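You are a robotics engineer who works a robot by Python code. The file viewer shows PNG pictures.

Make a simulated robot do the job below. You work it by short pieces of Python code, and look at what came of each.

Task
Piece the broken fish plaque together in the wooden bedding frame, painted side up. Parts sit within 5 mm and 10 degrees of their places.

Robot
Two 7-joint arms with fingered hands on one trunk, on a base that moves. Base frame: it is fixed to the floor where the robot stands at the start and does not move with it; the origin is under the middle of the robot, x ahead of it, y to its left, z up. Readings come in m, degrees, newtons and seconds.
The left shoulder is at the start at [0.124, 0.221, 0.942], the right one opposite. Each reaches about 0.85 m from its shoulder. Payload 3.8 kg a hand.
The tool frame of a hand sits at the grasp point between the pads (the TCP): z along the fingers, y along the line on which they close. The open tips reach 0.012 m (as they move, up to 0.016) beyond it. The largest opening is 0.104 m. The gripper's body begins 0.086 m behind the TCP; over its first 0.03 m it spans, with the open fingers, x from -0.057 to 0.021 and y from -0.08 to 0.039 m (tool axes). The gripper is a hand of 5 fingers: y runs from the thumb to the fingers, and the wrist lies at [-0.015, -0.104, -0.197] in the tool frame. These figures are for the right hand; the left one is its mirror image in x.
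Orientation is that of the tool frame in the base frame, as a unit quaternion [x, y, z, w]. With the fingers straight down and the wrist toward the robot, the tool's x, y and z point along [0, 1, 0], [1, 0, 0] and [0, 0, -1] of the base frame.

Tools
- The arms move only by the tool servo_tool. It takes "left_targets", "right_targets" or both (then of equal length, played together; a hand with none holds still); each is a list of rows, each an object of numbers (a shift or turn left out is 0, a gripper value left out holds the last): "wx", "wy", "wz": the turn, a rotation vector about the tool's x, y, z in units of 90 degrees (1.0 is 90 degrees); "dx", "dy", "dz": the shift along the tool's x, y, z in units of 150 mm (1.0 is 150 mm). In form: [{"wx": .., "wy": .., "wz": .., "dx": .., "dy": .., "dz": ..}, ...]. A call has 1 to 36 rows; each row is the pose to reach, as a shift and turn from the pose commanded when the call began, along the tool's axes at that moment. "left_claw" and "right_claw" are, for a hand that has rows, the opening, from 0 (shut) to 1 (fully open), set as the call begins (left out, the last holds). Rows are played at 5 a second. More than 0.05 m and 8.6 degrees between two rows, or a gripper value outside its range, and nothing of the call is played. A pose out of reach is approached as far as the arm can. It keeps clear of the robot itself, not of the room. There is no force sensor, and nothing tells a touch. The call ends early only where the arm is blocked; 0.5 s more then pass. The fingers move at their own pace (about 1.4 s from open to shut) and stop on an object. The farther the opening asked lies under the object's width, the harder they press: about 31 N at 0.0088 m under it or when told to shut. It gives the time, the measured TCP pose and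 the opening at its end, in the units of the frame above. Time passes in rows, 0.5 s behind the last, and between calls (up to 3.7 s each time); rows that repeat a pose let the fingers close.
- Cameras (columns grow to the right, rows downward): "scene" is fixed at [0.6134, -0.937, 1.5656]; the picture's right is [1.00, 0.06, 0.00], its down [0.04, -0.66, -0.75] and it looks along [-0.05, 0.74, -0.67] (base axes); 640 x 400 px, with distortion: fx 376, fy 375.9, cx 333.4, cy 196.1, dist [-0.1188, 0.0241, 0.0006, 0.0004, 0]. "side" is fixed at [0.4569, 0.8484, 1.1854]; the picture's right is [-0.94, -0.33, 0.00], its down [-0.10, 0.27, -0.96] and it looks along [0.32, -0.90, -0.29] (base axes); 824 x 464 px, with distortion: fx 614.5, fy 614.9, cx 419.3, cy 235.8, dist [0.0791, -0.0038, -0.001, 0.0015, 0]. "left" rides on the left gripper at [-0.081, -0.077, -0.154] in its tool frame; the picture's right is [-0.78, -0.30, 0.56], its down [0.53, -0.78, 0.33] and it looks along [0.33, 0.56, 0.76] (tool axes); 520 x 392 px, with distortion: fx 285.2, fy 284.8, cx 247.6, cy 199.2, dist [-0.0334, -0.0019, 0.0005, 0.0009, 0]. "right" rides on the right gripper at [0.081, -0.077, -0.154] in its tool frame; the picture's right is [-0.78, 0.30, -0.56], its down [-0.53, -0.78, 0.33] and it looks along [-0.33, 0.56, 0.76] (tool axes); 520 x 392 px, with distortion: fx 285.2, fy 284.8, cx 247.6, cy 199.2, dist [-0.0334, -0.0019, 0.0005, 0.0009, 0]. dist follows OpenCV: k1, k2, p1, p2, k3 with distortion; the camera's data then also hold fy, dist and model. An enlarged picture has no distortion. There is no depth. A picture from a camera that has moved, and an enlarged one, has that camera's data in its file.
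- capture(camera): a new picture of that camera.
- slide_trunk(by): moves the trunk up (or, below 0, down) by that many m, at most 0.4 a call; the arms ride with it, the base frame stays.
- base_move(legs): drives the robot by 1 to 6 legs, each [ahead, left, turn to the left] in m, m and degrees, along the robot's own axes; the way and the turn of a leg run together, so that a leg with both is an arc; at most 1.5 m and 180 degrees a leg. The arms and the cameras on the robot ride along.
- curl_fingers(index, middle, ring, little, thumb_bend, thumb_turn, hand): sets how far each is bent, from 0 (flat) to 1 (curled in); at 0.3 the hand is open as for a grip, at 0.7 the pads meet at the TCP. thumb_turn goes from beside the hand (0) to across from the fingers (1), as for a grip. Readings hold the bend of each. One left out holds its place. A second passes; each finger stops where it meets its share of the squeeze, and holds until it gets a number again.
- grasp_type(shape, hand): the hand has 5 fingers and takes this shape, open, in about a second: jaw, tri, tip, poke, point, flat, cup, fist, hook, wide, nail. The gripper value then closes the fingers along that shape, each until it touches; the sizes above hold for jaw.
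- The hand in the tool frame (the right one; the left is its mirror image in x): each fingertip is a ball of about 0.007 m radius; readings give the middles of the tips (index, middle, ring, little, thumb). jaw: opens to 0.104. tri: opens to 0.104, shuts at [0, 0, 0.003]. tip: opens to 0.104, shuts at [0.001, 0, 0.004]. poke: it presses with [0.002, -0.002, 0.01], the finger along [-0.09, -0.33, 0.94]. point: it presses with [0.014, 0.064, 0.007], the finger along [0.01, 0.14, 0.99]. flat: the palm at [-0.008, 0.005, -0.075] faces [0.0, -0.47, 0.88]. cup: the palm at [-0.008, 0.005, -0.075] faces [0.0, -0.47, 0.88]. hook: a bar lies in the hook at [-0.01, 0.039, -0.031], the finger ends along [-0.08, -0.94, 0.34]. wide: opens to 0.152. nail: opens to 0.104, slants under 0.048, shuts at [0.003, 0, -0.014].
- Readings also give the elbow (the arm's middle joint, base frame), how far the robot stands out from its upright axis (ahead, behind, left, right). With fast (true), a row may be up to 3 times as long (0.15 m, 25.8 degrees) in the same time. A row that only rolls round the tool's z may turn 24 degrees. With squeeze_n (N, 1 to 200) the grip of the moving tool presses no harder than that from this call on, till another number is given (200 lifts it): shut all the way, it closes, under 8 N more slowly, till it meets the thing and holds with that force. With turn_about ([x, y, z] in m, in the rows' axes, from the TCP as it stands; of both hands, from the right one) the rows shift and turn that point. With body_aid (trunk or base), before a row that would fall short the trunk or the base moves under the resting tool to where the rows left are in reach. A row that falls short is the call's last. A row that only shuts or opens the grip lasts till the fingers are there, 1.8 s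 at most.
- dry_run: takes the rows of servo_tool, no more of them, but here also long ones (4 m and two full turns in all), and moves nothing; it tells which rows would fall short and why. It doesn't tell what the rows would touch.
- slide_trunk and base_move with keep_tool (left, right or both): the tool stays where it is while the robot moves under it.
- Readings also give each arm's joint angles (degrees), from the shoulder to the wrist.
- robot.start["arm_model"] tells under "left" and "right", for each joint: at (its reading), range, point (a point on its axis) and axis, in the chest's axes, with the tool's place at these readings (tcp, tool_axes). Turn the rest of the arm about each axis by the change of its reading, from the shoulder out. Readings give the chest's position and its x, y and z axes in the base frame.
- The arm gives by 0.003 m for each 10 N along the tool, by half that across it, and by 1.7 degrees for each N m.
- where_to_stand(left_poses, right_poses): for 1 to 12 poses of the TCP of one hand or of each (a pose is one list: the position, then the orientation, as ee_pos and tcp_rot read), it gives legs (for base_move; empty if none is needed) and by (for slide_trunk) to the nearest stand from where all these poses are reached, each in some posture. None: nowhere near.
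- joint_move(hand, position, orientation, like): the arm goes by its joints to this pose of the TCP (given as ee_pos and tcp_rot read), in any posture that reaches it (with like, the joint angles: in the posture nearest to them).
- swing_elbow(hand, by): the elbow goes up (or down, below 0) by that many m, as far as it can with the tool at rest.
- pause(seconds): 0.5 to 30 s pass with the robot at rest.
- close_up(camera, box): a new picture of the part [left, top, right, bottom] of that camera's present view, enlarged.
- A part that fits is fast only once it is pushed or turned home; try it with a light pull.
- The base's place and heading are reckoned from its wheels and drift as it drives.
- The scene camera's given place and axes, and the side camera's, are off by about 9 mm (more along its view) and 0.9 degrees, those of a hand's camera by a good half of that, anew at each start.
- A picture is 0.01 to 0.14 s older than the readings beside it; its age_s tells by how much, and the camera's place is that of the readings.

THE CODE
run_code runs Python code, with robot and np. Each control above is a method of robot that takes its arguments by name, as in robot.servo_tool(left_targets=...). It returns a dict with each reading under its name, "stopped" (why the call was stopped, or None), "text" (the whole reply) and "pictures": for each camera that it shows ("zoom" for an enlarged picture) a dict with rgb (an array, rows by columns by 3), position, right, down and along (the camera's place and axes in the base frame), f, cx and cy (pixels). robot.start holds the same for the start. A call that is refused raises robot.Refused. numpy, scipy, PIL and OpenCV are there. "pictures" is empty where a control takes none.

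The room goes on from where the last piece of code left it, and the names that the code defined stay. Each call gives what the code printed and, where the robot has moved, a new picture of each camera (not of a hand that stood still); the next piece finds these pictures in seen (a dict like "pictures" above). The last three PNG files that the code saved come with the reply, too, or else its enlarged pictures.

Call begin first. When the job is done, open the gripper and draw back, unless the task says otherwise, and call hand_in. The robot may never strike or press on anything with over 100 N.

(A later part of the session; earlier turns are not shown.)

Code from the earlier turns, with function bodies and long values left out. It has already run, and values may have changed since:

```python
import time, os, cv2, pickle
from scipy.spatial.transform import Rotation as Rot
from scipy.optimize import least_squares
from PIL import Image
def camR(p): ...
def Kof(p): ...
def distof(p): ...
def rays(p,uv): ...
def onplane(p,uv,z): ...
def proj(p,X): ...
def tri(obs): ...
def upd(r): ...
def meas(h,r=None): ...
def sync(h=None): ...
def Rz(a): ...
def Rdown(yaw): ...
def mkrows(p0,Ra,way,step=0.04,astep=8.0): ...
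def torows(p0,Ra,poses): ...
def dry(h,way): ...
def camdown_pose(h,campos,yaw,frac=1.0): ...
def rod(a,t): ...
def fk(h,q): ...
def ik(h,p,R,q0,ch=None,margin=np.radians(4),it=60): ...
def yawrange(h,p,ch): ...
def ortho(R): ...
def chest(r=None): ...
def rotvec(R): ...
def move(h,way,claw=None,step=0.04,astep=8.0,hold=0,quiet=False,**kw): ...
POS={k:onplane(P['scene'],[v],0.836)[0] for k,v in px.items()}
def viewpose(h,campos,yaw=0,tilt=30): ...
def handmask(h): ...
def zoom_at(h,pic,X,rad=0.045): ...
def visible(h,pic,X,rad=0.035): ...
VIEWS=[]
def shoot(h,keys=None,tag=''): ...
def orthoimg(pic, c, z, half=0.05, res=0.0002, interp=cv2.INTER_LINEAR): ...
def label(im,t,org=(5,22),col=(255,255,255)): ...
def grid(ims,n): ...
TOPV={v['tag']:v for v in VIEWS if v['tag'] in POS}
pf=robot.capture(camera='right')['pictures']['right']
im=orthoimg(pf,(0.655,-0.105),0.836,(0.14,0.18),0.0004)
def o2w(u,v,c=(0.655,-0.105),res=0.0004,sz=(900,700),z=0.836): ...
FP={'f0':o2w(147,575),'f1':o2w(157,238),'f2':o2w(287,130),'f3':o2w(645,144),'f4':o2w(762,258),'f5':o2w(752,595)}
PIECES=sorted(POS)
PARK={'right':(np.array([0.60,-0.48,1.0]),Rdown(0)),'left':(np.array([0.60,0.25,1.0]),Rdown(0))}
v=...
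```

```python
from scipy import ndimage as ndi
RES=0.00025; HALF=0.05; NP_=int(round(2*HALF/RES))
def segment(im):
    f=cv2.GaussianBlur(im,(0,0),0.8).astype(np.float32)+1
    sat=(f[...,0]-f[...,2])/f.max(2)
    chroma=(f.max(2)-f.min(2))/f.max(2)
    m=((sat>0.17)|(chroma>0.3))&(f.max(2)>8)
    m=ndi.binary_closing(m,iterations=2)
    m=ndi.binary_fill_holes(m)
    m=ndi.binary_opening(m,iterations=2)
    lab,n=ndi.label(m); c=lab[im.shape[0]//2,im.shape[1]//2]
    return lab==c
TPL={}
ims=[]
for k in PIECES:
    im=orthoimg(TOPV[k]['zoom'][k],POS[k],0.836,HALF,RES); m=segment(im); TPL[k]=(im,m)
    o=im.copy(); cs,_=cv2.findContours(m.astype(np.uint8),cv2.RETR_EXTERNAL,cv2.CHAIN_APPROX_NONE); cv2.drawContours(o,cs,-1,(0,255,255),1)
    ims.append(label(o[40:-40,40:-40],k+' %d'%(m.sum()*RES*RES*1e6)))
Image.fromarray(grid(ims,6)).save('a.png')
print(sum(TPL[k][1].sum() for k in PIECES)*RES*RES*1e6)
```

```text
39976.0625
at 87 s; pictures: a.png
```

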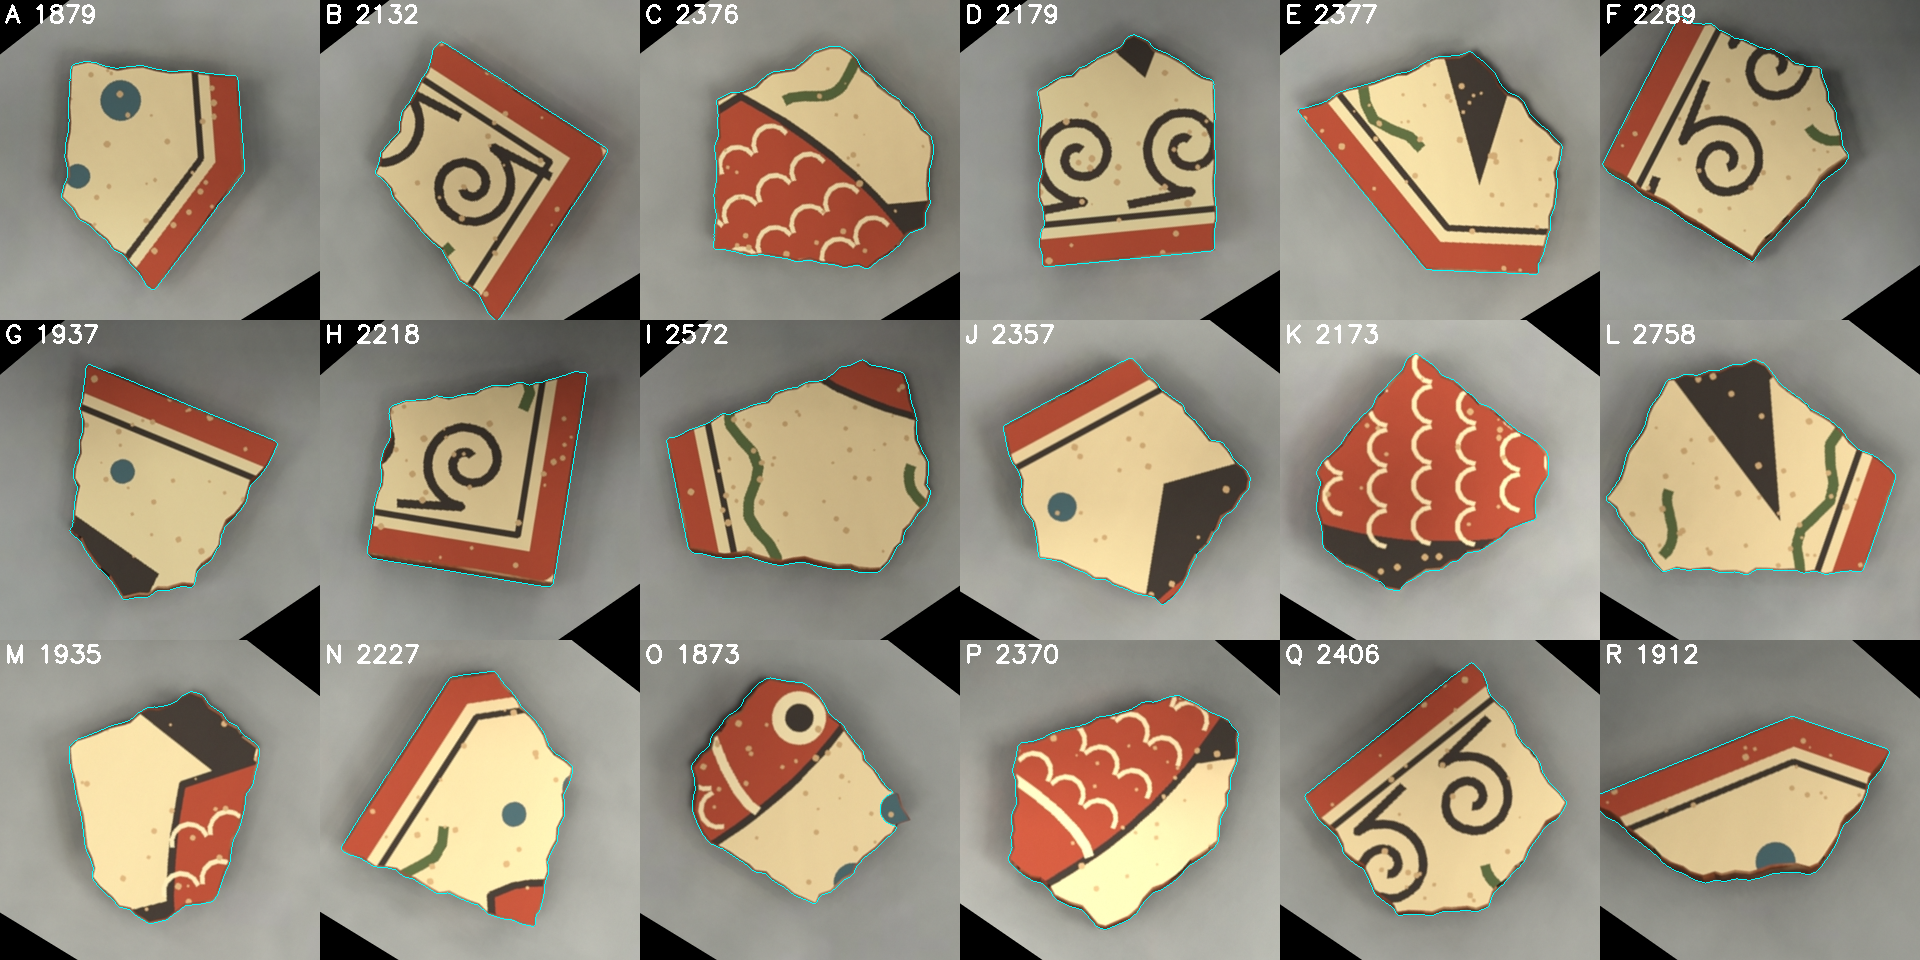

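```python
def gray(im): 
    g=im.astype(np.float32); return cv2.GaussianBlur(0.3*g[...,0]+0.6*g[...,1]+0.1*g[...,2],(0,0),1.2)
def o2world(uv,c,z,res=RES,n=NP_):
    uv=np.array(uv,float).reshape(-1,2); nr,nc=(n,n) if np.isscalar(n) else n
    return np.c_[c[0]-(uv[:,1]-(nr-1)/2)*res,c[1]-(uv[:,0]-(nc-1)/2)*res,np.full(len(uv),z)]
def world2o(X,c,res=RES,n=NP_):
    X=np.array(X,float); X=X.reshape(-1,X.shape[-1]); nr,nc=(n,n) if np.isscalar(n) else n
    return np.c_[(c[1]-X[:,1])/res+(nc-1)/2,(c[0]-X[:,0])/res+(nr-1)/2]
def align_affine(k,im):
    T,m=TPL[k]; me=ndi.binary_erosion(m,iterations=5).astype(np.uint8)
    ys,xs=np.nonzero(me); x0,x1,y0,y1=xs.min(),xs.max()+1,ys.min(),ys.max()+1
    gT=gray(T); gI=gray(im)
    gp=cv2.copyMakeBorder(gI,40,40,40,40,cv2.BORDER_CONSTANT,0)
    res=cv2.matchTemplate(gp,gT[y0:y1,x0:x1],cv2.TM_CCOEFF_NORMED,mask=me[y0:y1,x0:x1].astype(np.float32))
    res[~np.isfinite(res)]=-1; res[res>1.001]=-1
    _,mx,_,loc=cv2.minMaxLoc(res); dx,dy=loc[0]-40-x0,loc[1]-40-y0
    W=np.array([[1,0,-dx],[0,1,-dy]],np.float32)
    cc,W=cv2.findTransformECC(gI,gT,W,cv2.MOTION_AFFINE,(3,60,1e-6),me,1)
    return cv2.invertAffineTransform(W),cc,mx
REF={}
for k in PIECES:
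    ys,xs=np.nonzero(TPL[k][1]); c=np.array([xs.mean(),ys.mean()])
    REF[k]=c+np.array([[50,0],[-25,43],[-25,-43]])
OBS=[]
for i,v in enumerate(VIEWS):
    for k,zp in v['zoom'].items():
        if k not in PIECES: continue
        im=orthoimg(zp,POS[k],0.836,HALF,RES)
        try: W,cc,mx=align_affine(k,im)
        except Exception as e: print('fail',i,k); continue
        uv=REF[k]@W[:,:2].T+W[:,2]
        X=o2world(uv,POS[k],0.836)
        c=(X-zp['position'])@camR(zp); n=c[:,:2]/c[:,2:]
        if cc>0.95: OBS.append((i,k,n,cc))
        else: print('low',i,k,cc,mx)
print(len(OBS))
```

```text
129
at 87 s; pictures: none, as the robot has not moved
```

```python
from scipy.sparse import lil_matrix
vi=sorted(set(o[0] for o in OBS)); vidx={i:j for j,i in enumerate(vi)}
kidx={k:j for j,k in enumerate(PIECES)}
X0=np.array([o2world(REF[k],POS[k],0.836)[:,:2] for k in PIECES])
def corr_cam(pos,Rc,he,noise=None):
    p=pos+Rc@he[:3]; R=Rc@Rot.from_rotvec(he[3:6]).as_matrix()
    if noise is not None:
        p=p+noise[:3]; R=Rot.from_rotvec(noise[3:]).as_matrix()@R
    return p,R
def unpack(x):
    he={'right':x[0:6],'left':x[6:12]}; pl_=x[12:15]; XY=x[15:15+108].reshape(18,3,2); nz=x[123:].reshape(-1,6)
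    return he,pl_,XY,nz
SIGP,SIGR=0.001,np.radians(0.12)
def resid(x):
    he,pl_,XY,nz=unpack(x); out=[]
    cams={i:corr_cam(VIEWS[i]['pic']['position'],ortho(camR(VIEWS[i]['pic'])),he[VIEWS[i]['h']],nz[vidx[i]]) for i in vi}
    for i,k,n,cc in OBS:
        xy=XY[kidx[k]]; X=np.c_[xy,pl_[0]+pl_[1]*(xy[:,0]-0.65)+pl_[2]*(xy[:,1]+0.1)]
        p,R=cams[i]; c=(X-p)@R
        out.append(((c[:,:2]/c[:,2:]-n)/0.0004).ravel())
    out.append((nz/np.array([SIGP]*3+[SIGR]*3)).ravel())
    out.append(x[:12]/np.array(([0.005]*3+[0.01]*3)*2)); out.append(pl_[1:]/0.003)
    return np.concatenate(out)
x0=np.r_[np.zeros(12),0.836,0,0,X0.ravel(),np.zeros(6*len(vi))]
t0=time.time()
sol=least_squares(resid,x0,x_scale=1e-3,loss='soft_l1',f_scale=2.0,max_nfev=15)
he,pl_,XY,nz=unpack(sol.x); r_=resid(sol.x)
print(time.time()-t0,'rms img',np.sqrt((r_[:6*len(OBS)]**2).mean()))
cov=np.linalg.inv(sol.jac.T@sol.jac); sd=np.sqrt(np.diag(cov))
for h in he: print(h,he[h][:3]*1000,np.degrees(he[h][3:]))
print('sd',sd[:15]*1000); print('plane',pl_)
print('noise sd',nz[:,:3].std(0)*1000,np.degrees(nz[:,3:].std(0)))
for i in vi:
    v=VIEWS[i]; print(i,v['h'],v['tag'],np.round(nz[vidx[i]][:3]*1000,1),np.round(np.degrees(nz[vidx[i]][3:]),2),'meas-cmd',np.round((v['meas'][0]-v['cmd'][0])*1000,1))
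```

```text
40.07176423072815 rms img 0.3494487676347059
right [-1.029  -1.3164  0.3528] [-0.1314  0.3422 -0.372 ]
left [-0.0689 -0.4861  1.2231] [0.0044 0.3094 0.2535]
sd [0.7699 0.6076 1.0068 1.1617 1.0098 1.3614 0.6937 0.5734 1.0274 1.0876 0.959  1.3387 0.933  0.8721 0.7913]
plane [0.8371 0.0002 0.0002]
noise sd [0.5482 0.6096 0.5294] [0.0372 0.0422 0.049 ]
0 right D [ 0.3  0.7 -0.2] [ 0.02 -0.06 -0.04] meas-cmd [ 0.7 -2.8 -2. ]
1 right E [-1.   0.8 -1. ] [0.04 0.03 0.01] meas-cmd [ 2.1  0.9 -1.8]
2 right I [-0.1  0.  -0.4] [-0.06  0.04  0.07] meas-cmd [-0.1  0.9 -0.1]
3 right H [-0.4 -0.5 -0.2] [-0.02  0.03  0.06] meas-cmd [ 1.  -0.4 -2.5]
4 right G [-1.2  0.4  0.3] [0.01 0.05 0.02] meas-cmd [ 1.5  0.3 -0.9]
5 right F [0.8 1.3 0.2] [ 0.05 -0.04 -0.08] meas-cmd [ 0.1  0.1 -0. ]
6 right A [ 1.   0.5 -0.1] [ 0.02 -0.05 -0.05] meas-cmd [ 1.2 -2.6 -2.6]
7 right B [0.5 0.2 0.8] [0.04 0.01 0.08] meas-cmd [-0.6 -1.8 -0.7]
8 right C [-0.2 -1.3  0.7] [-0.05 -0.    0.04] meas-cmd [ 2.7  2.5 -1.9]
9 left yaw70 [ 0.6  0.9 -0.6] [-0.01 -0.08  0.01] meas-cmd [ 1.9 -0.4 -1. ]
10 left N [0.7 0.5 0.2] [ 0.05  0.05 -0.02] meas-cmd [ 2.3 -1.2  1.6]
11 left O [-0.2 -0.2 -0. ] [-0.01  0.01 -0.05] meas-cmd [ 0.9  1.2 -3. ]
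12 left R [-0.3  0.1 -0. ] [-0.02 -0.03 -0.03] meas-cmd [ 1.7 -1.4 -2.7]
13 left Q [0.2 0.7 1. ] [ 0.04 -0.01 -0.01] meas-cmd [ 3.9  0.3 -0.3]
14 left P [-0.1 -0.7  1.1] [-0.04  0.05  0.05] meas-cmd [ 3.1 -1.4 -1.3]
15 left M [ 0.5  0.2 -0.4] [ 0.02 -0.01  0.01] meas-cmd [ 0.3 -4.1 -1.5]
16 left J [-0.   0.8 -0.3] [0.03 0.   0.  ] meas-cmd [ 5.2 -3.4 -0.9]
17 left K [-0.5  0.1 -0.4] [-0.03  0.02  0.03] meas-cmd [ 2.  -0.9 -1. ]
18 left L [ 0.5  0.7 -0.3] [ 0.04 -0.04 -0.01] meas-cmd [ 2.  -3.7  0.1]
19 right fr0 [ 0.1 -0.   0.1] [-0.   -0.01  0.01] meas-cmd [ 2.  -1.8 -3.8]
21 right cal [-0.6 -0.5 -0.2] [-0.06  0.01 -0.04] meas-cmd [ 0.1  0.4 -2.9]
24 right cal [ 0.7 -0.5  0.4] [ 0.   -0.05 -0.05] meas-cmd [ 0.5 -0.1  0. ]
25 right cal [0.2 0.6 0.3] [ 0.03 -0.05  0.03] meas-cmd [-0.  -0.1 -1.1]
26 right cal [0.  0.7 0.2] [-0.02  0.04 -0.03] meas-cmd [ 0.6 -0.1 -1.8]
27 right cal [ 0.6 -0.7 -0.5] [0.05 0.11 0.02] meas-cmd [-1.8  1.6 -1.4]
28 right cal [ 0.1 -0.6  0.1] [-0.01 -0.07  0.03] meas-cmd [ 1.2  0.1 -0.5]
31 left cal [0.  0.2 0.3] [ 0.01 -0.03  0.04] meas-cmd [ 2.3  0.7 -1.2]
33 left cal [-0.  -0.4 -0. ] [-0.02  0.   -0.02] meas-cmd [ 3.8 -0.4 -1.1]
34 left cal [-0.4 -0.  -1.6] [ 0.03  0.04 -0.03] meas-cmd [ 2.9 -0.9  1.7]
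35 left cal [-0.2  0.9 -0.1] [ 0.06 -0.   -0.08] meas-cmd [-0.9 -1.2  0.3]
36 left cal [ 1.2 -0.4  0.2] [ 0.02 -0.08 -0.1 ] meas-cmd [ 0.9 -2.9  0.3]
37 left cal [0.9 0.3 0.1] [-0.07 -0.01  0.09] meas-cmd [ 3.4 -1.2 -1.3]
38 left cal [-0.5  1.2  0.4] [ 0.07  0.   -0.1 ] meas-cmd [ 2.  -1.2 -2.5]
at 87 s; pictures: none, as the robot has not moved
```

```python
HE={h:he[h].copy() for h in he}; ZTOP=0.8371
NZ={i:nz[vidx[i]].copy() for i in vi}
def fixpic(pic,h,noise=None):
    p,R=corr_cam(pic['position'],ortho(camR(pic)),HE[h],noise)
    q=dict(pic); q['position']=p; q['right'],q['down'],q['along']=R[:,0],R[:,1],R[:,2]; return q
def vz(i,k): return fixpic(VIEWS[i]['zoom'][k],VIEWS[i]['h'],NZ.get(i))
def segment(im,seed=None):
    f=cv2.GaussianBlur(im,(0,0),0.7).astype(np.float32)+1
    sat=(f[...,0]-f[...,2])/f.max(2)
    m=((sat>0.17)|(sat<-0.1))&(f.max(2)>8)
    m=ndi.binary_closing(m,iterations=2)
    m=ndi.binary_fill_holes(m)
    m=ndi.binary_opening(m,iterations=2)
    lab,n=ndi.label(m); c=lab[im.shape[0]//2,im.shape[1]//2]
    return lab==c
TOPI={v['tag']:i for i,v in enumerate(VIEWS) if v['tag'] in PIECES}
PC={}; ims=[]
for k in PIECES:
    im=orthoimg(vz(TOPI[k],k),POS[k],ZTOP,HALF,RES); m=segment(im)
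    ys,xs=np.nonzero(m); c=o2world([[xs.mean(),ys.mean()]],POS[k],ZTOP)[0]
    im=orthoimg(vz(TOPI[k],k),c,ZTOP,HALF,RES); m=segment(im); m0=m.copy()
    n=0
    for (i,kk,_,cc) in OBS:
        if kk!=k or i==TOPI[k]: continue
        zp=vz(i,k); d=np.linalg.norm(zp['position'][:2]-c[:2])
        if d>0.2: continue
        o=orthoimg(zp,c,ZTOP,HALF,RES); mm=segment(o)
        if (m0&~mm).sum()<0.08*m0.sum(): m&=ndi.binary_dilation(mm,iterations=1); n+=1
    PC[k]=dict(c=c,im=im,m=m)
    o=im.copy(); cs,_=cv2.findContours(m.astype(np.uint8),cv2.RETR_EXTERNAL,cv2.CHAIN_APPROX_NONE); cv2.drawContours(o,cs,-1,(0,255,255),1)
    ims.append(label(o[40:-40,40:-40],k+' %d n%d'%(m.sum()*RES*RES*1e6,n)))
Image.fromarray(grid(ims,6)).save('a.png')
print(sum(PC[k]['m'].sum() for k in PIECES)*RES*RES*1e6)
print({k:PC[k]['c'][:2] for k in PIECES})
ims=[]
for k in ('f2','f4'):
    L=[i for i,v in enumerate(VIEWS) if k in v['zoom']]; print(k,L)
    for i in L[:12]: ims.append(label(orthoimg(vz(i,k),POS[k],0.833,0.03,0.0002),k+' %d'%i))
Image.fromarray(grid(ims,6)).save('b.png')
```

```text
39111.1875
{'A': array([ 0.5912, -0.307 ]), 'B': array([ 0.5663, -0.3932]), 'C': array([ 0.5749, -0.5471]), 'D': array([ 0.6746, -0.4109]), 'E': array([ 0.6944, -0.5146]), 'F': array([ 0.8059, -0.2142]), 'G': array([ 0.7877, -0.3412]), 'H': array([ 0.7954, -0.4325]), 'I': array([ 0.7913, -0.5274]), 'J': array([0.5906, 0.1159]), 'K': array([0.5715, 0.2204]), 'L': array([0.6035, 0.3039]), 'M': array([0.7084, 0.1049]), 'N': array([0.6989, 0.1941]), 'O': array([0.7111, 0.3085]), 'P': array([0.7959, 0.1088]), 'Q': array([0.7909, 0.2062]), 'R': array([0.8064, 0.3058])}
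f2 [19, 20, 22, 23, 24, 25, 28, 29, 31, 32, 33, 34, 35, 36, 38]
f4 [21, 22, 23, 25, 26, 28, 29, 30, 33, 34, 35]
at 87 s; pictures: a.png, b.png
```

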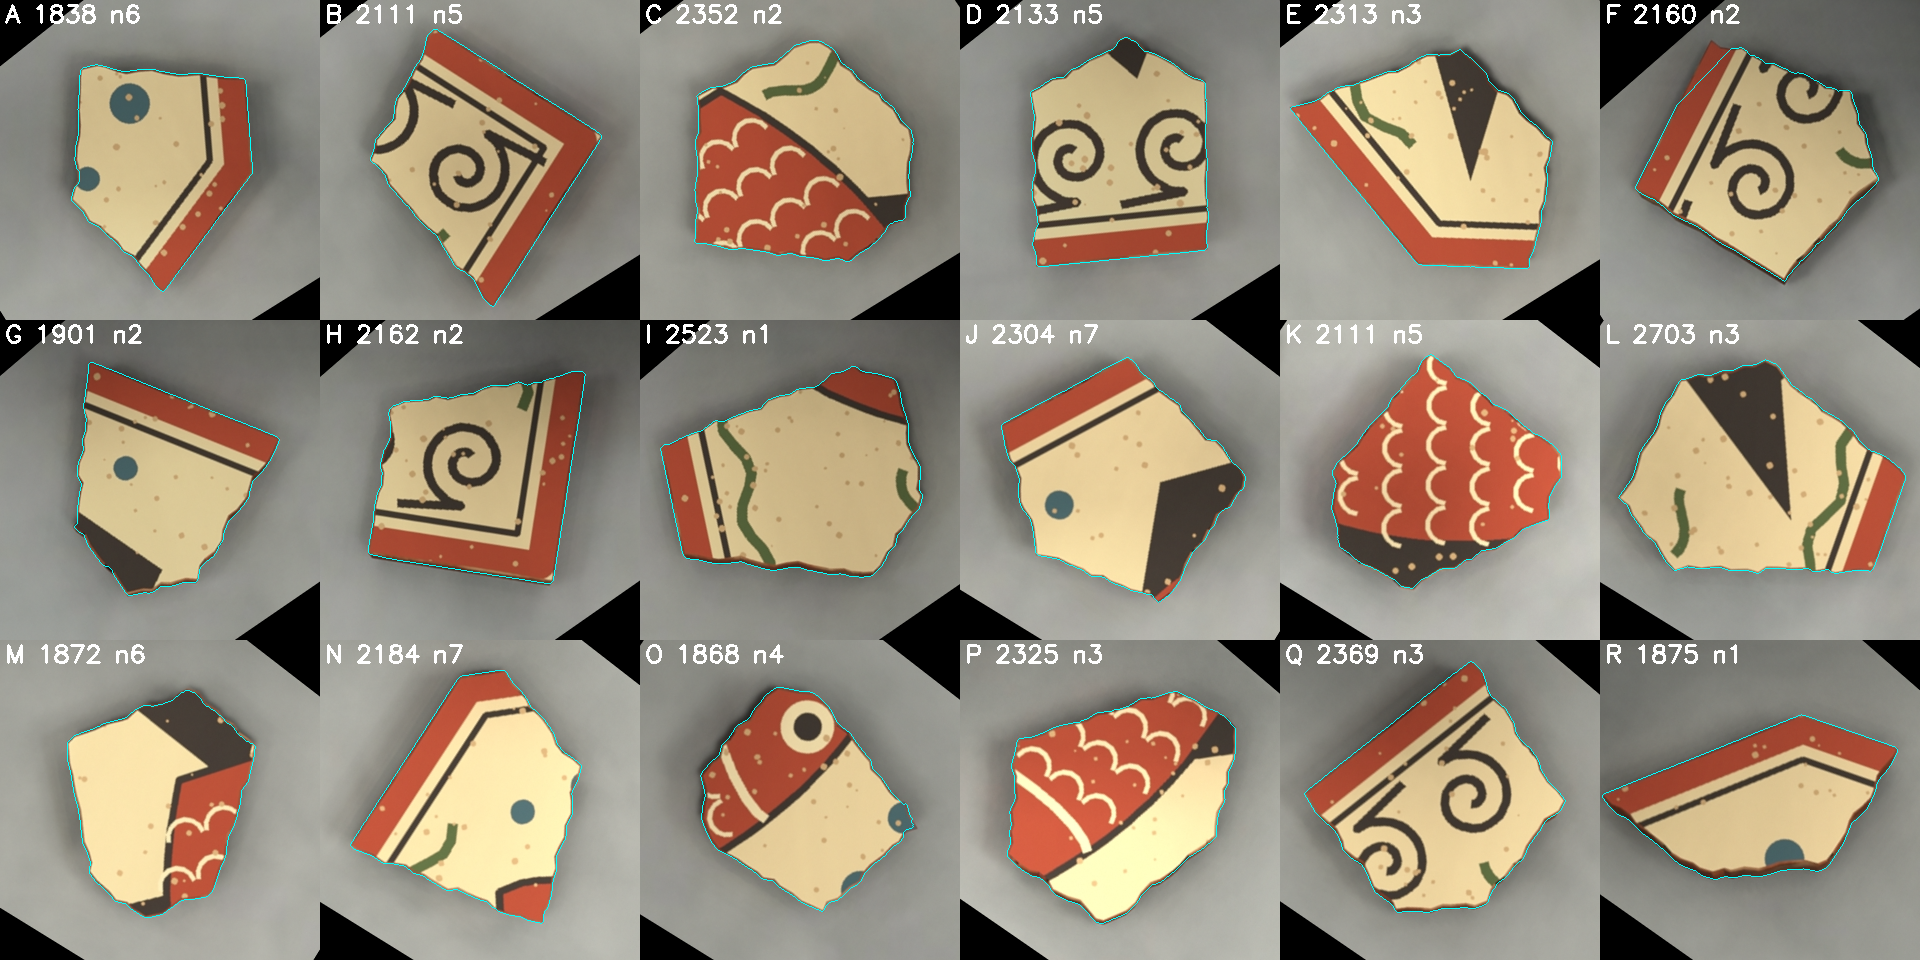

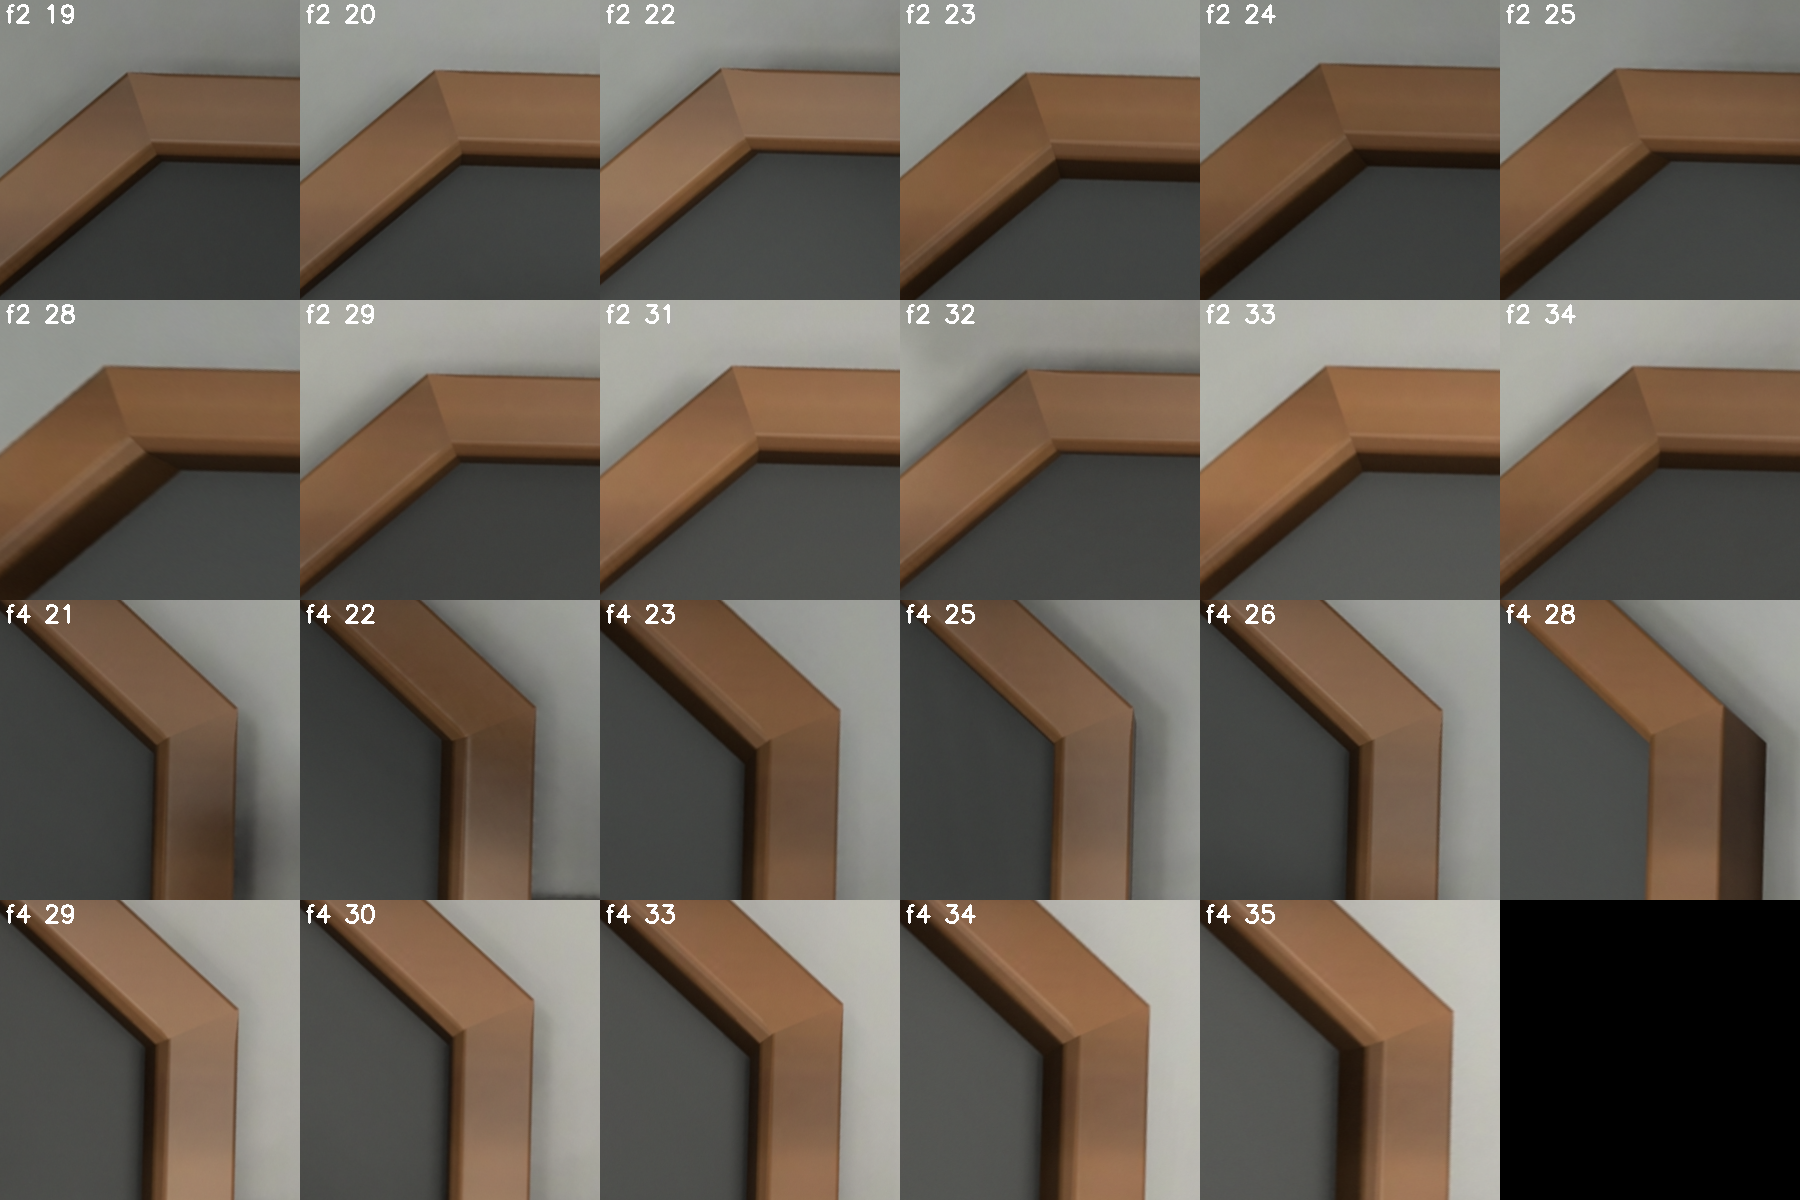

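```python
def tri_o(k,d):
    obs=[]
    for i,uv in d.items():
        X=o2world([uv],POS[k],0.833,0.0002,300); p=vz(i,k); obs.append((p,proj(p,X)[0]))
    return tri(obs)
f2o=tri_o('f2',{19:(128,72),20:(135,70),22:(122,68),23:(126,72),24:(121,64),25:(116,68),28:(105,66),29:(128,74),31:(132,66),32:(127,70),33:(127,66),34:(134,66)})
f2i=tri_o('f2',{19:(161,161),20:(161,165),22:(158,153),23:(160,178),24:(167,165),25:(172,161),28:(180,169),29:(158,162),31:(158,162),33:(162,171),34:(158,167)})
f2c=tri_o('f2',{19:(158,155),20:(161,154),23:(157,157),24:(154,148),25:(152,152),28:(147,152),31:(159,151),33:(155,152),34:(159,151)})
f4o=tri_o('f4',{21:(237,109),22:(235,108),23:(239,110),25:(232,108),26:(242,109),28:(223,106),29:(238,110),30:(234,100),33:(243,104),34:(250,105),35:(253,111)})
f4i=tri_o('f4',{22:(141,140),23:(144,163),29:(145,146),30:(148,140),33:(150,155),34:(142,155),35:(139,150)})
print(f2o,f2i,f2c,f4o,f4i)
def vert_bottom(p,Xtop,Xb):
    # height at which the ray through Xb passes under Xtop
    c=p['position']; d1=np.linalg.norm(Xtop[:2]-c[:2]); d2=np.linalg.norm(Xb[:2]-c[:2])
    return c[2]+(Xb[2]-c[2])*d1/d2
p=vz(28,'f4'); Xt=o2world([(223,106)],POS['f4'],0.833,0.0002,300); Xt=onplane(p,proj(p,Xt),f4o[2])[0]
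print('table',vert_bottom(p,Xt,o2world([(266,143)],POS['f4'],0.833,0.0002,300)[0]))
ims=[]
for k in ('f0','f1','f3','f5'):
    L=[i for i,v in enumerate(VIEWS) if k in v['zoom']]; print(k,L)
    L=sorted(L,key=lambda i:np.linalg.norm(VIEWS[i]['pic']['position'][:2]-POS[k][:2]))[:6]
    for i in L: ims.append(label(orthoimg(vz(i,k),POS[k],f2o[2],0.03,0.0002),k+' %d'%i))
    while len(ims)%6: ims.append(ims[0]*0)
Image.fromarray(grid(ims,6)).save('b.png')
ims=[]
for i,k in ((28,'A'),(28,'B'),(28,'D'),(38,'J'),(38,'K'),(9,'M')):
    ims.append(label(orthoimg(vz(i,k),PC[k]['c'],ZTOP,0.05,0.0002),k+' %d'%i)); print(i,k,vz(i,k)['position']-PC[k]['c'])
Image.fromarray(grid(ims,3)).save('a.png')
```

```text
[ 0.7573 -0.0363  0.8366] [ 0.7415 -0.0416  0.829 ] [ 0.7413 -0.0418  0.8347] [ 0.699  -0.2467  0.8364] [ 0.6928 -0.2308  0.8288]
table 0.8207700994042291
f0 [20, 25, 29, 31, 36, 38]
f1 [19, 20, 23, 24, 25, 31, 32, 33, 35, 36, 38]
f3 [19, 21, 23, 24, 25, 26, 28, 29, 30, 32, 33, 34, 35, 38]
f5 [19, 21, 22, 26, 30, 35]
28 A [-0.0426 -0.1108  0.301 ]
28 B [-0.0177 -0.0245  0.301 ]
28 D [-0.126  -0.0068  0.301 ]
38 J [-0.0386  0.0819  0.3003]
38 K [-0.0195 -0.0227  0.3003]
9 M [-0.0163 -0.0341  0.3661]
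at 87 s; pictures: b.png, a.png
```

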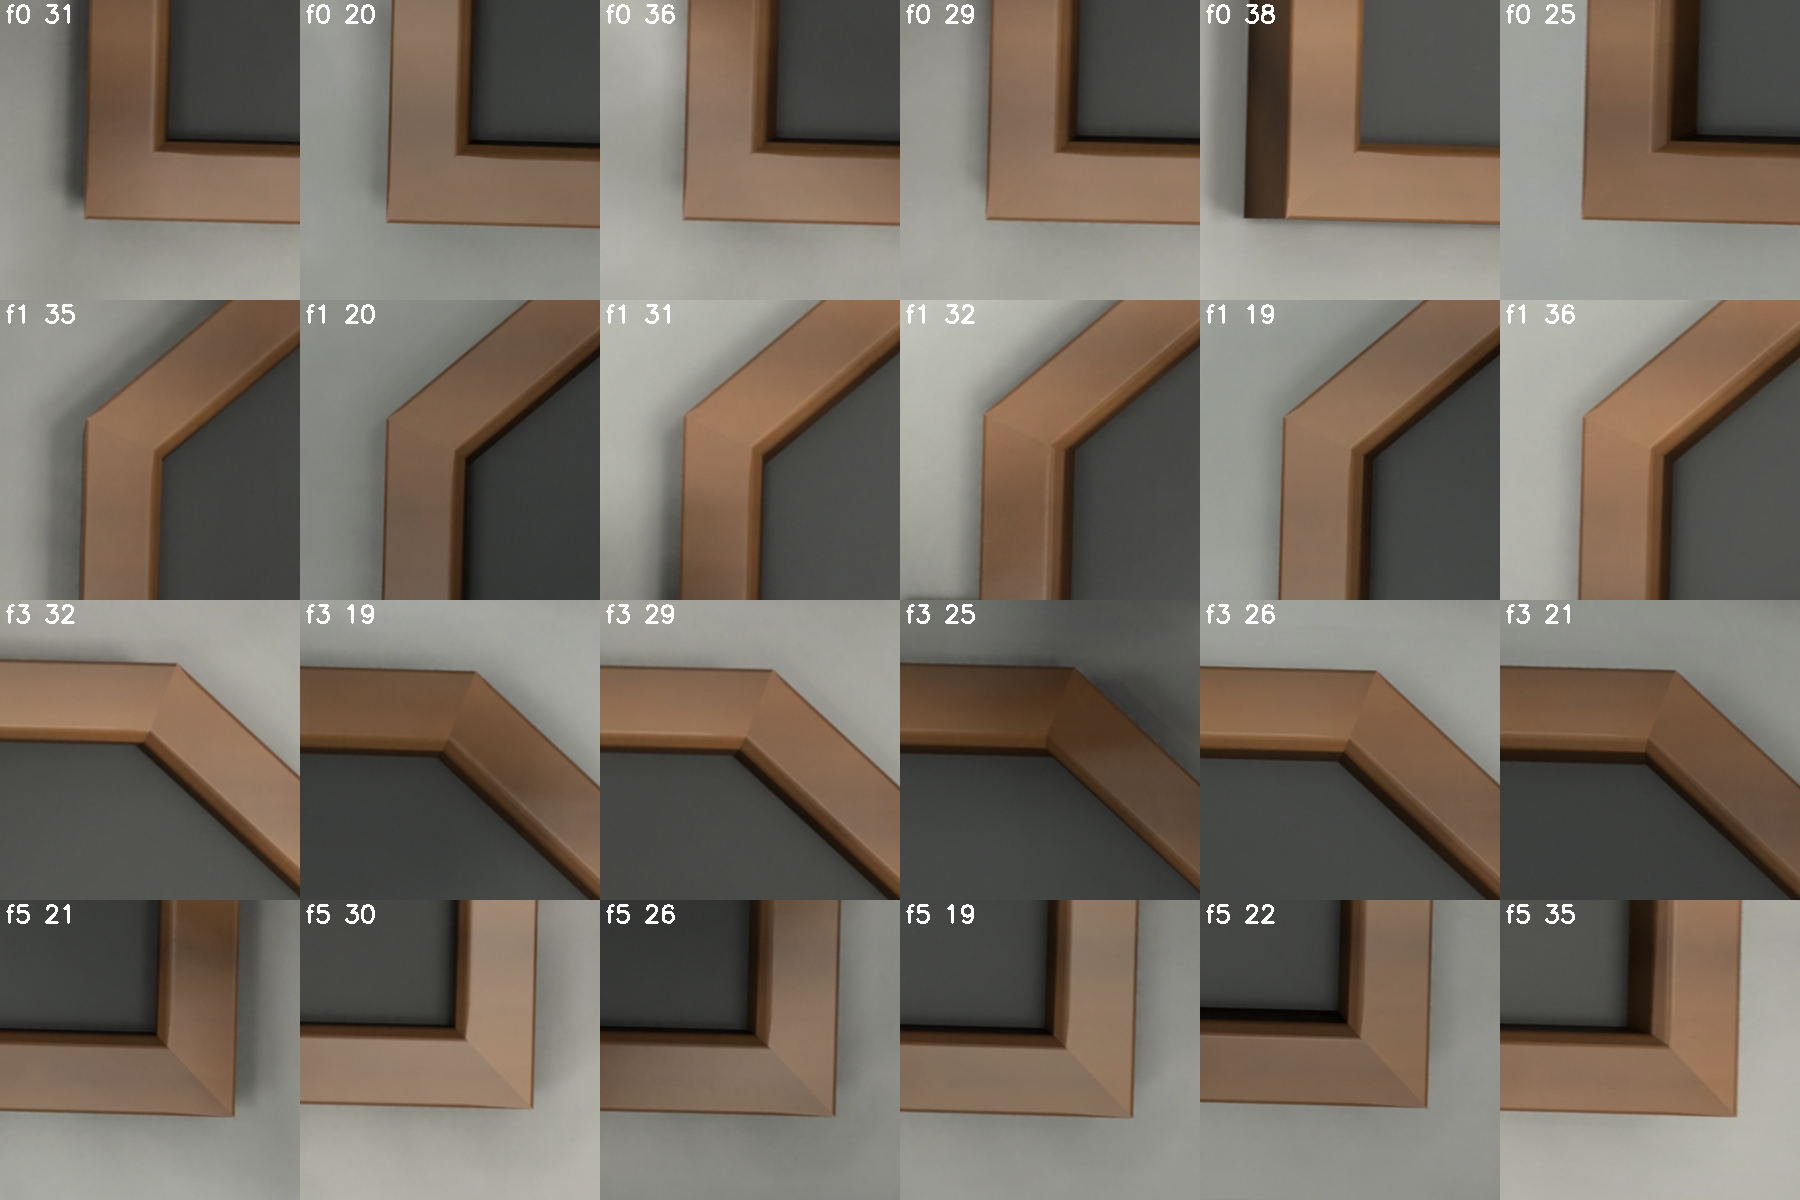

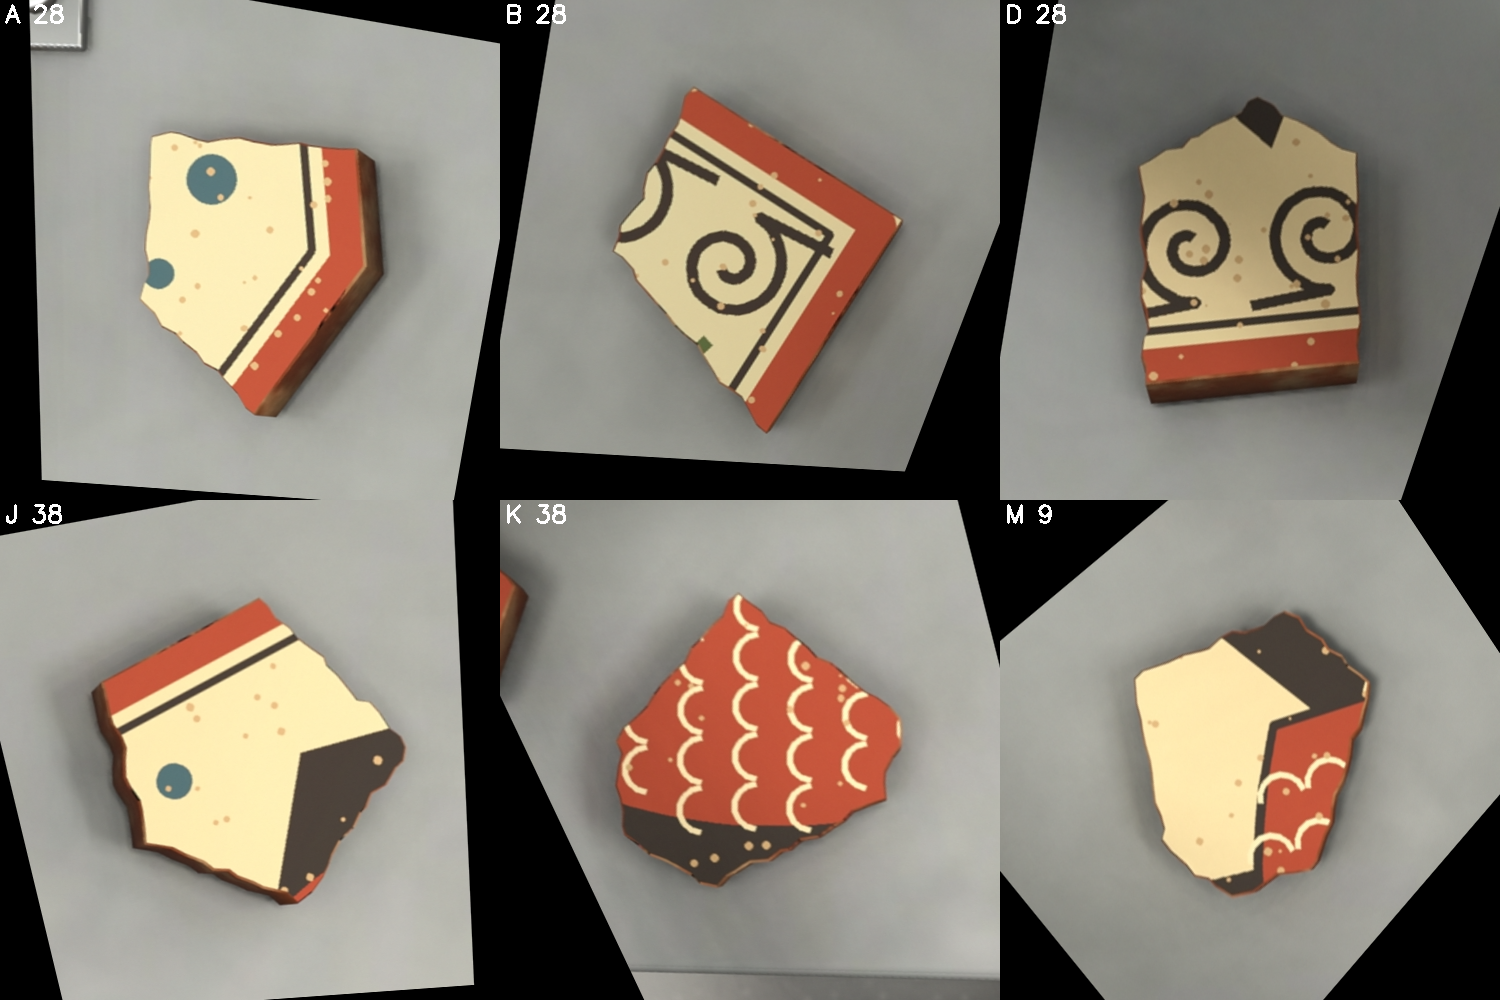

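```python
ZT,ZF,ZRIM=0.821,0.829,0.8365
OUT=np.array([o2world([(85.5,218)],POS['f0'],0,0.0002,300)[0][:2],o2world([(85.5,116)],POS['f1'],0,0.0002,300)[0][:2],f2o[:2],o2world([(176,69)],POS['f3'],0,0.0002,300)[0][:2],f4o[:2],o2world([(234,216)],POS['f5'],0,0.0002,300)[0][:2]])
def offset_poly(Pp,d):
    n=len(Pp); c=Pp.mean(0); L=[]
    for i in range(n):
        t=Pp[(i+1)%n]-Pp[i]; t/=np.linalg.norm(t); nn=np.array([-t[1],t[0]])
        if nn@(c-Pp[i])<0: nn=-nn
        L.append((nn,nn@Pp[i]+d))
    return np.array([np.linalg.solve(np.array([L[i-1][0],L[i][0]]),[L[i-1][1],L[i][1]]) for i in range(n)])
INN=offset_poly(OUT,0.016); print(INN, f2i,f4i)
e=np.roll(INN,-1,0)-INN; print(np.linalg.norm(e,axis=1),np.degrees(np.arctan2(e[:,1],e[:,0])), cv2.contourArea((INN*1000).astype(np.float32)))
# tidy masks: drop the visible side strip in the off-axis top views
for k in PIECES:
    d=PC[k]; m=segment(d['im']); cp_=vz(TOPI[k],k)['position']
    ys,xs=np.nonzero(m); X=o2world(np.c_[xs,ys],d['c'],ZTOP)
    t=0.013; s=(cp_[2]-ZTOP)/(cp_[2]-ZTOP+t)
    uv=world2o(cp_+(X-cp_)*s,d['c']); keep=m[np.round(uv[:,1]).astype(int),np.round(uv[:,0]).astype(int)]
    m2=np.zeros_like(m); m2[ys[keep],xs[keep]]=True; m2=ndi.binary_fill_holes(m2)
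    d['m']=m2
    cs,_=cv2.findContours(m2.astype(np.uint8),cv2.RETR_EXTERNAL,cv2.CHAIN_APPROX_NONE); cc=max(cs,key=len)[:,0].astype(float)
    cc=ndi.gaussian_filter1d(cc,1.2,axis=0,mode='wrap')
    W=o2world(cc,d['c'],0)[:,:2]-d['c'][:2]
    if np.sum(W[:,0]*np.roll(W[:,1],-1)-W[:,1]*np.roll(W[:,0],-1))<0: W=W[::-1]
    s_=np.r_[0,np.cumsum(np.linalg.norm(np.diff(np.r_[W,W[:1]],axis=0),axis=1))]
    n=int(s_[-1]/0.0005); ss=np.linspace(0,s_[-1],n,endpoint=False)
    C=np.c_[np.interp(ss,s_,np.r_[W[:,0],W[0,0]]),np.interp(ss,s_,np.r_[W[:,1],W[0,1]])]
    T=np.roll(C,-3,0)-np.roll(C,3,0); T/=np.linalg.norm(T,axis=1,keepdims=True)
    d['C']=C; d['N']=np.c_[T[:,1],-T[:,0]]
    d['sdf']=((ndi.distance_transform_edt(~m2)-ndi.distance_transform_edt(m2)+np.where(m2,1,0)*1.0)*RES).astype(np.float32)
    f=d['im'].astype(np.float32); w=np.percentile(f[ndi.binary_erosion(m2,iterations=4)],97,axis=0); d['imn']=np.clip(f/w*np.array([240,222,175]),0,255).astype(np.uint8)
def R2(a):
    a=np.radians(a); return np.array([[np.cos(a),-np.sin(a)],[np.sin(a),np.cos(a)]])
FC=np.array([0.652,-0.108])
def render(poses,c=FC,half=(0.11,0.145),res=0.00025,bg=None,labels=True):
    nr,nc=int(round(2*half[0]/res)),int(round(2*half[1]/res))
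    out=np.full((nr,nc,3),60,np.uint8) if bg is None else bg.copy()
    cv2.polylines(out,[np.round(world2o(INN,c,res,(nr,nc))*16).astype(np.int32)],True,(0,255,0),1,cv2.LINE_AA,4)
    for k,(x,y,a) in poses.items():
        d=PC[k]; src=np.array([[0,0],[NP_,0],[0,NP_]],float)
        Wd=(o2world(src,d['c'],0)[:,:2]-d['c'][:2])@R2(a).T+[x,y]
        M=cv2.getAffineTransform(src.astype(np.float32),world2o(Wd,c,res,(nr,nc)).astype(np.float32))
        im=cv2.warpAffine(d['imn'],M,(nc,nr)); m=cv2.warpAffine(d['m'].astype(np.float32),M,(nc,nr))>0.5
        out[m]=im[m]
    if labels:
        for k,(x,y,a) in poses.items():
            u=world2o(np.array([[x,y]]),c,res,(nr,nc))[0]; cv2.putText(out,k,(int(u[0])-8,int(u[1])+8),cv2.FONT_HERSHEY_SIMPLEX,0.9,(0,0,255),2)
    return out
# incremental search
GR=0.0005; GN=(440,580)
gx=o2world(np.stack(np.meshgrid(np.arange(GN[1]),np.arange(GN[0])),-1).reshape(-1,2),FC,0,GR,GN)[:,:2]
def frame_sdf(X):
    c=INN.mean(0); ds=[]
    for i in range(6):
        t=INN[(i+1)%6]-INN[i]; t=t/np.linalg.norm(t); nn=np.array([-t[1],t[0]])
        if nn@(c-INN[i])<0: nn=-nn
        ds.append((X-INN[i])@nn)
    return np.min(ds,0)
def piece_sdf(k,pose,X):
    d=PC[k]; L=(X-np.array(pose[:2]))@R2(pose[2])
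    uv=world2o(L+d['c'][:2],d['c'])
    return ndi.map_coordinates(d['sdf'],[uv[:,1],uv[:,0]],order=1,mode='nearest')
def piece_col(k,pose,X):
    d=PC[k]
    if 'ext' not in d:
        idx=ndi.distance_transform_edt(~ndi.binary_erosion(d['m'],iterations=4),return_distances=False,return_indices=True)
        d['ext']=cv2.GaussianBlur(d['imn'][idx[0],idx[1]],(0,0),3).astype(np.float32)
    L=(X-np.array(pose[:2]))@R2(pose[2]); uv=np.clip(np.round(world2o(L+d['c'][:2],d['c'])).astype(int),0,NP_-1)
    return d['ext'][uv[:,1],uv[:,0]]
def fields(poses):
    sd=frame_sdf(gx); col=np.tile(np.array([185,70,50],np.float32),(len(gx),1))
    for k,p in poses.items():
        s=piece_sdf(k,p,gx); w=s<sd; col[w]=piece_col(k,p,gx[w]); sd=np.minimum(sd,s)
    return sd.reshape(GN),col.reshape(*GN,3)
def search(k,poses,XY,rad=0.022):
    sd,col=fields(poses); C=PC[k]['C'][::5]; cc=piece_col(k,(0,0,0),C)
    g=np.arange(-rad,rad+1e-9,0.001); ex=(INN[5]-INN[0])/np.linalg.norm(INN[5]-INN[0]); ey=np.array([-ex[1],ex[0]])
    c0=INN[0]+ex*XY[0]/1000+ey*XY[1]/1000
    def sc(T,a):
        uv=np.round(world2o((T[:,None,:]+(C@R2(a).T)[None]).reshape(-1,2),FC,GR,GN)).astype(int)
        u=np.clip(uv[:,0],0,GN[1]-1); v=np.clip(uv[:,1],0,GN[0]-1)
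        s=sd[v,u].reshape(len(T),-1); dc=np.linalg.norm(col[v,u].reshape(len(T),-1,3)-cc,axis=2)
        return (np.exp(-((s-0.001)/0.0012)**2)*(1.2-dc/90)-np.clip(-s-0.0003,0,1)*1000).sum(1)
    T=c0+np.stack(np.meshgrid(g,g),-1).reshape(-1,2)
    uv=np.round(world2o(T,FC,GR,GN)).astype(int); T=T[sd[np.clip(uv[:,1],0,GN[0]-1),np.clip(uv[:,0],0,GN[1]-1)]>0.012]
    best=[]
    for a in np.arange(-180,180,3):
        s=sc(T,a); j=s.argmax(); best.append((s[j],T[j],a))
    best.sort(key=lambda b:-b[0]); out=[]
    g2=np.arange(-0.0015,0.0016,0.0003); T2=np.stack(np.meshgrid(g2,g2),-1).reshape(-1,2)
    for _,t,a0 in best[:6]:
        for a in np.arange(a0-2,a0+2.1,0.5):
            s=sc(t+T2,a); j=s.argmax(); out.append((s[j],*(t+T2[j]),a))
    out.sort(key=lambda b:-b[0]); return out[0]
GOAL={}; t0=time.time()
for k,XY in (('B',(23,22)),('H',(220,22)),('I',(30,65)),('L',(212,70)),('N',(22,112)),('E',(218,120)),('A',(55,152)),('R',(190,158))):
    b=search(k,GOAL,XY); GOAL[k]=tuple(b[1:]); print(k,np.round(b,4),time.time()-t0)
Image.fromarray(render(GOAL)).save('a.png')
```

```text
[[ 0.5666  0.0124]
 [ 0.6987  0.009 ]
 [ 0.7412 -0.0419]
 [ 0.7375 -0.182 ]
 [ 0.6922 -0.2306]
 [ 0.5599 -0.2273]] [ 0.7415 -0.0416  0.829 ] [ 0.6928 -0.2308  0.8288]
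[0.1321 0.0663 0.1402 0.0664 0.1323 0.2398] [  -1.4764  -50.1199  -91.5095 -133.0201  178.5898   88.3977] 40020.09767114243
B [  36.2228    0.5887   -0.0118 -149.    ] 2.049867868423462
H [35.6005  0.5838 -0.2048  7.5   ] 3.963690757751465
I [ 29.8199   0.6311  -0.0228 -13.5   ] 6.597935914993286
L [22.5563  0.628  -0.1938 18.    ] 9.32252550125122
N [38.3687  0.6753 -0.0127 31.    ] 11.53940749168396
E [ 47.429    0.6758  -0.2083 139.5   ] 13.69344449043274
A [ 22.2403   0.7194  -0.0531 125.5   ] 15.739796161651611
R [ 28.9386   0.721   -0.1635 -23.5   ] 17.32306408882141
at 87 s; pictures: a.png
```

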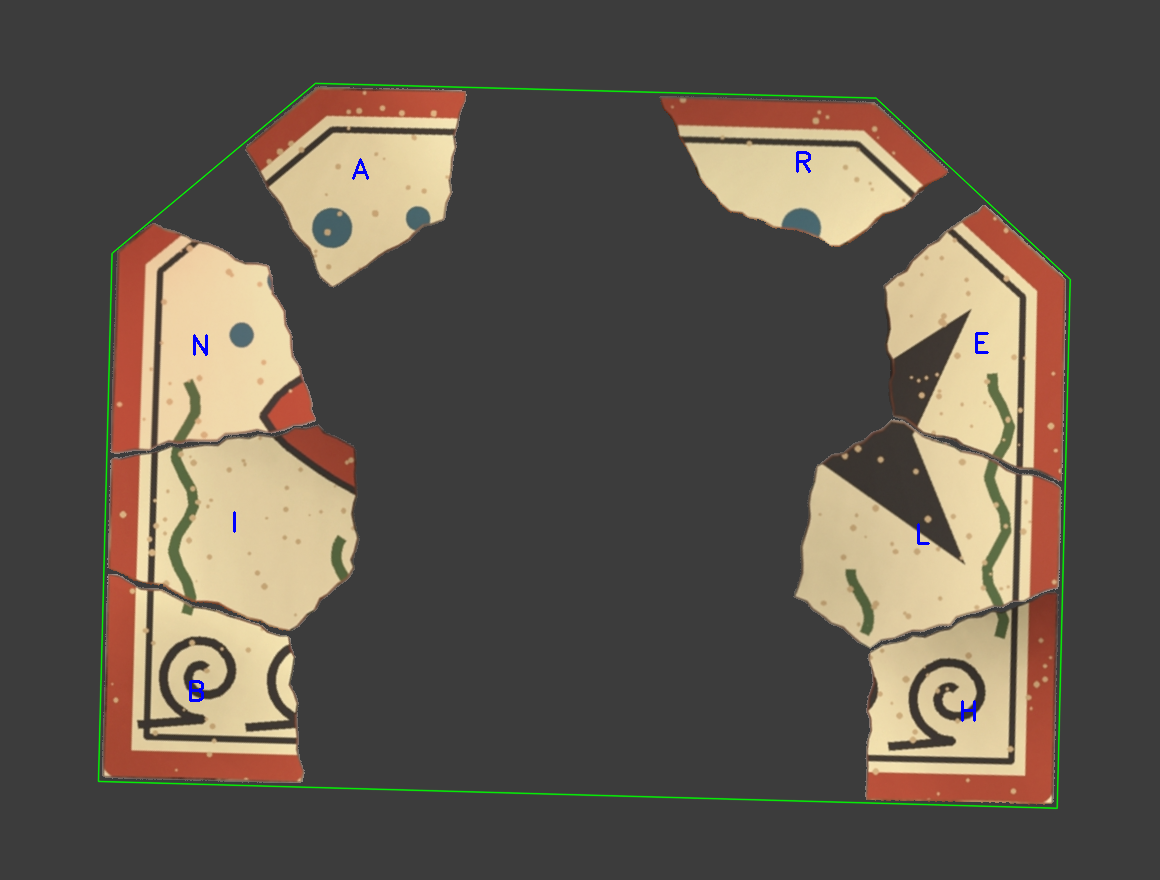

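```python
del GOAL['A'],GOAL['R']
for k,XY in (('R',(50,155)),('A',(190,155)),('Q',(75,22)),('F',(170,22)),('D',(120,25)),('O',(62,115)),('P',(85,70)),('C',(150,65)),('M',(170,110)),('J',(145,150)),('G',(100,155)),('K',(115,108))):
    b=search(k,GOAL,XY); GOAL[k]=tuple(b[1:]); print(k,np.round(b,4))
Image.fromarray(render(GOAL)).save('a.png')
```

```text
R [36.7281  0.7172 -0.0399 17.    ]
A [33.4779  0.7143 -0.1752 84.5   ]
Q [ 16.8806   0.5878  -0.0677 140.    ]
F [ 17.2093   0.5879  -0.1477 115.5   ]
D [ -44.2893    0.6118   -0.1064 -149.5   ]
O [ 23.3737   0.6783  -0.0572 161.5   ]
P [ -28.874     0.6577   -0.098  -178.5   ]
C [-31.0557   0.6509  -0.1481 -85.    ]
M [-35.4312   0.6954  -0.1371 -76.5   ]
J [-243.151     0.7203   -0.1132   57.5   ]
Traceback (most recent call last):
  File "code25", line 4, in <module>
    b=search(k,GOAL,XY); GOAL[k]=tuple(b[1:]); print(k,np.round(b,4))
  File "code24", line 88, in search
    s=sc(T,a); j=s.argmax(); best.append((s[j],T[j],a))
  File "code24", line 82, in sc
    s=sd[v,u].reshape(len(T),-1); dc=np.linalg.norm(col[v,u].reshape(len(T),-1,3)-cc,axis=2)
ValueError: cannot reshape array of size 0 into shape (0,newaxis)
at 87 s; pictures: none, as the robot has not moved
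```

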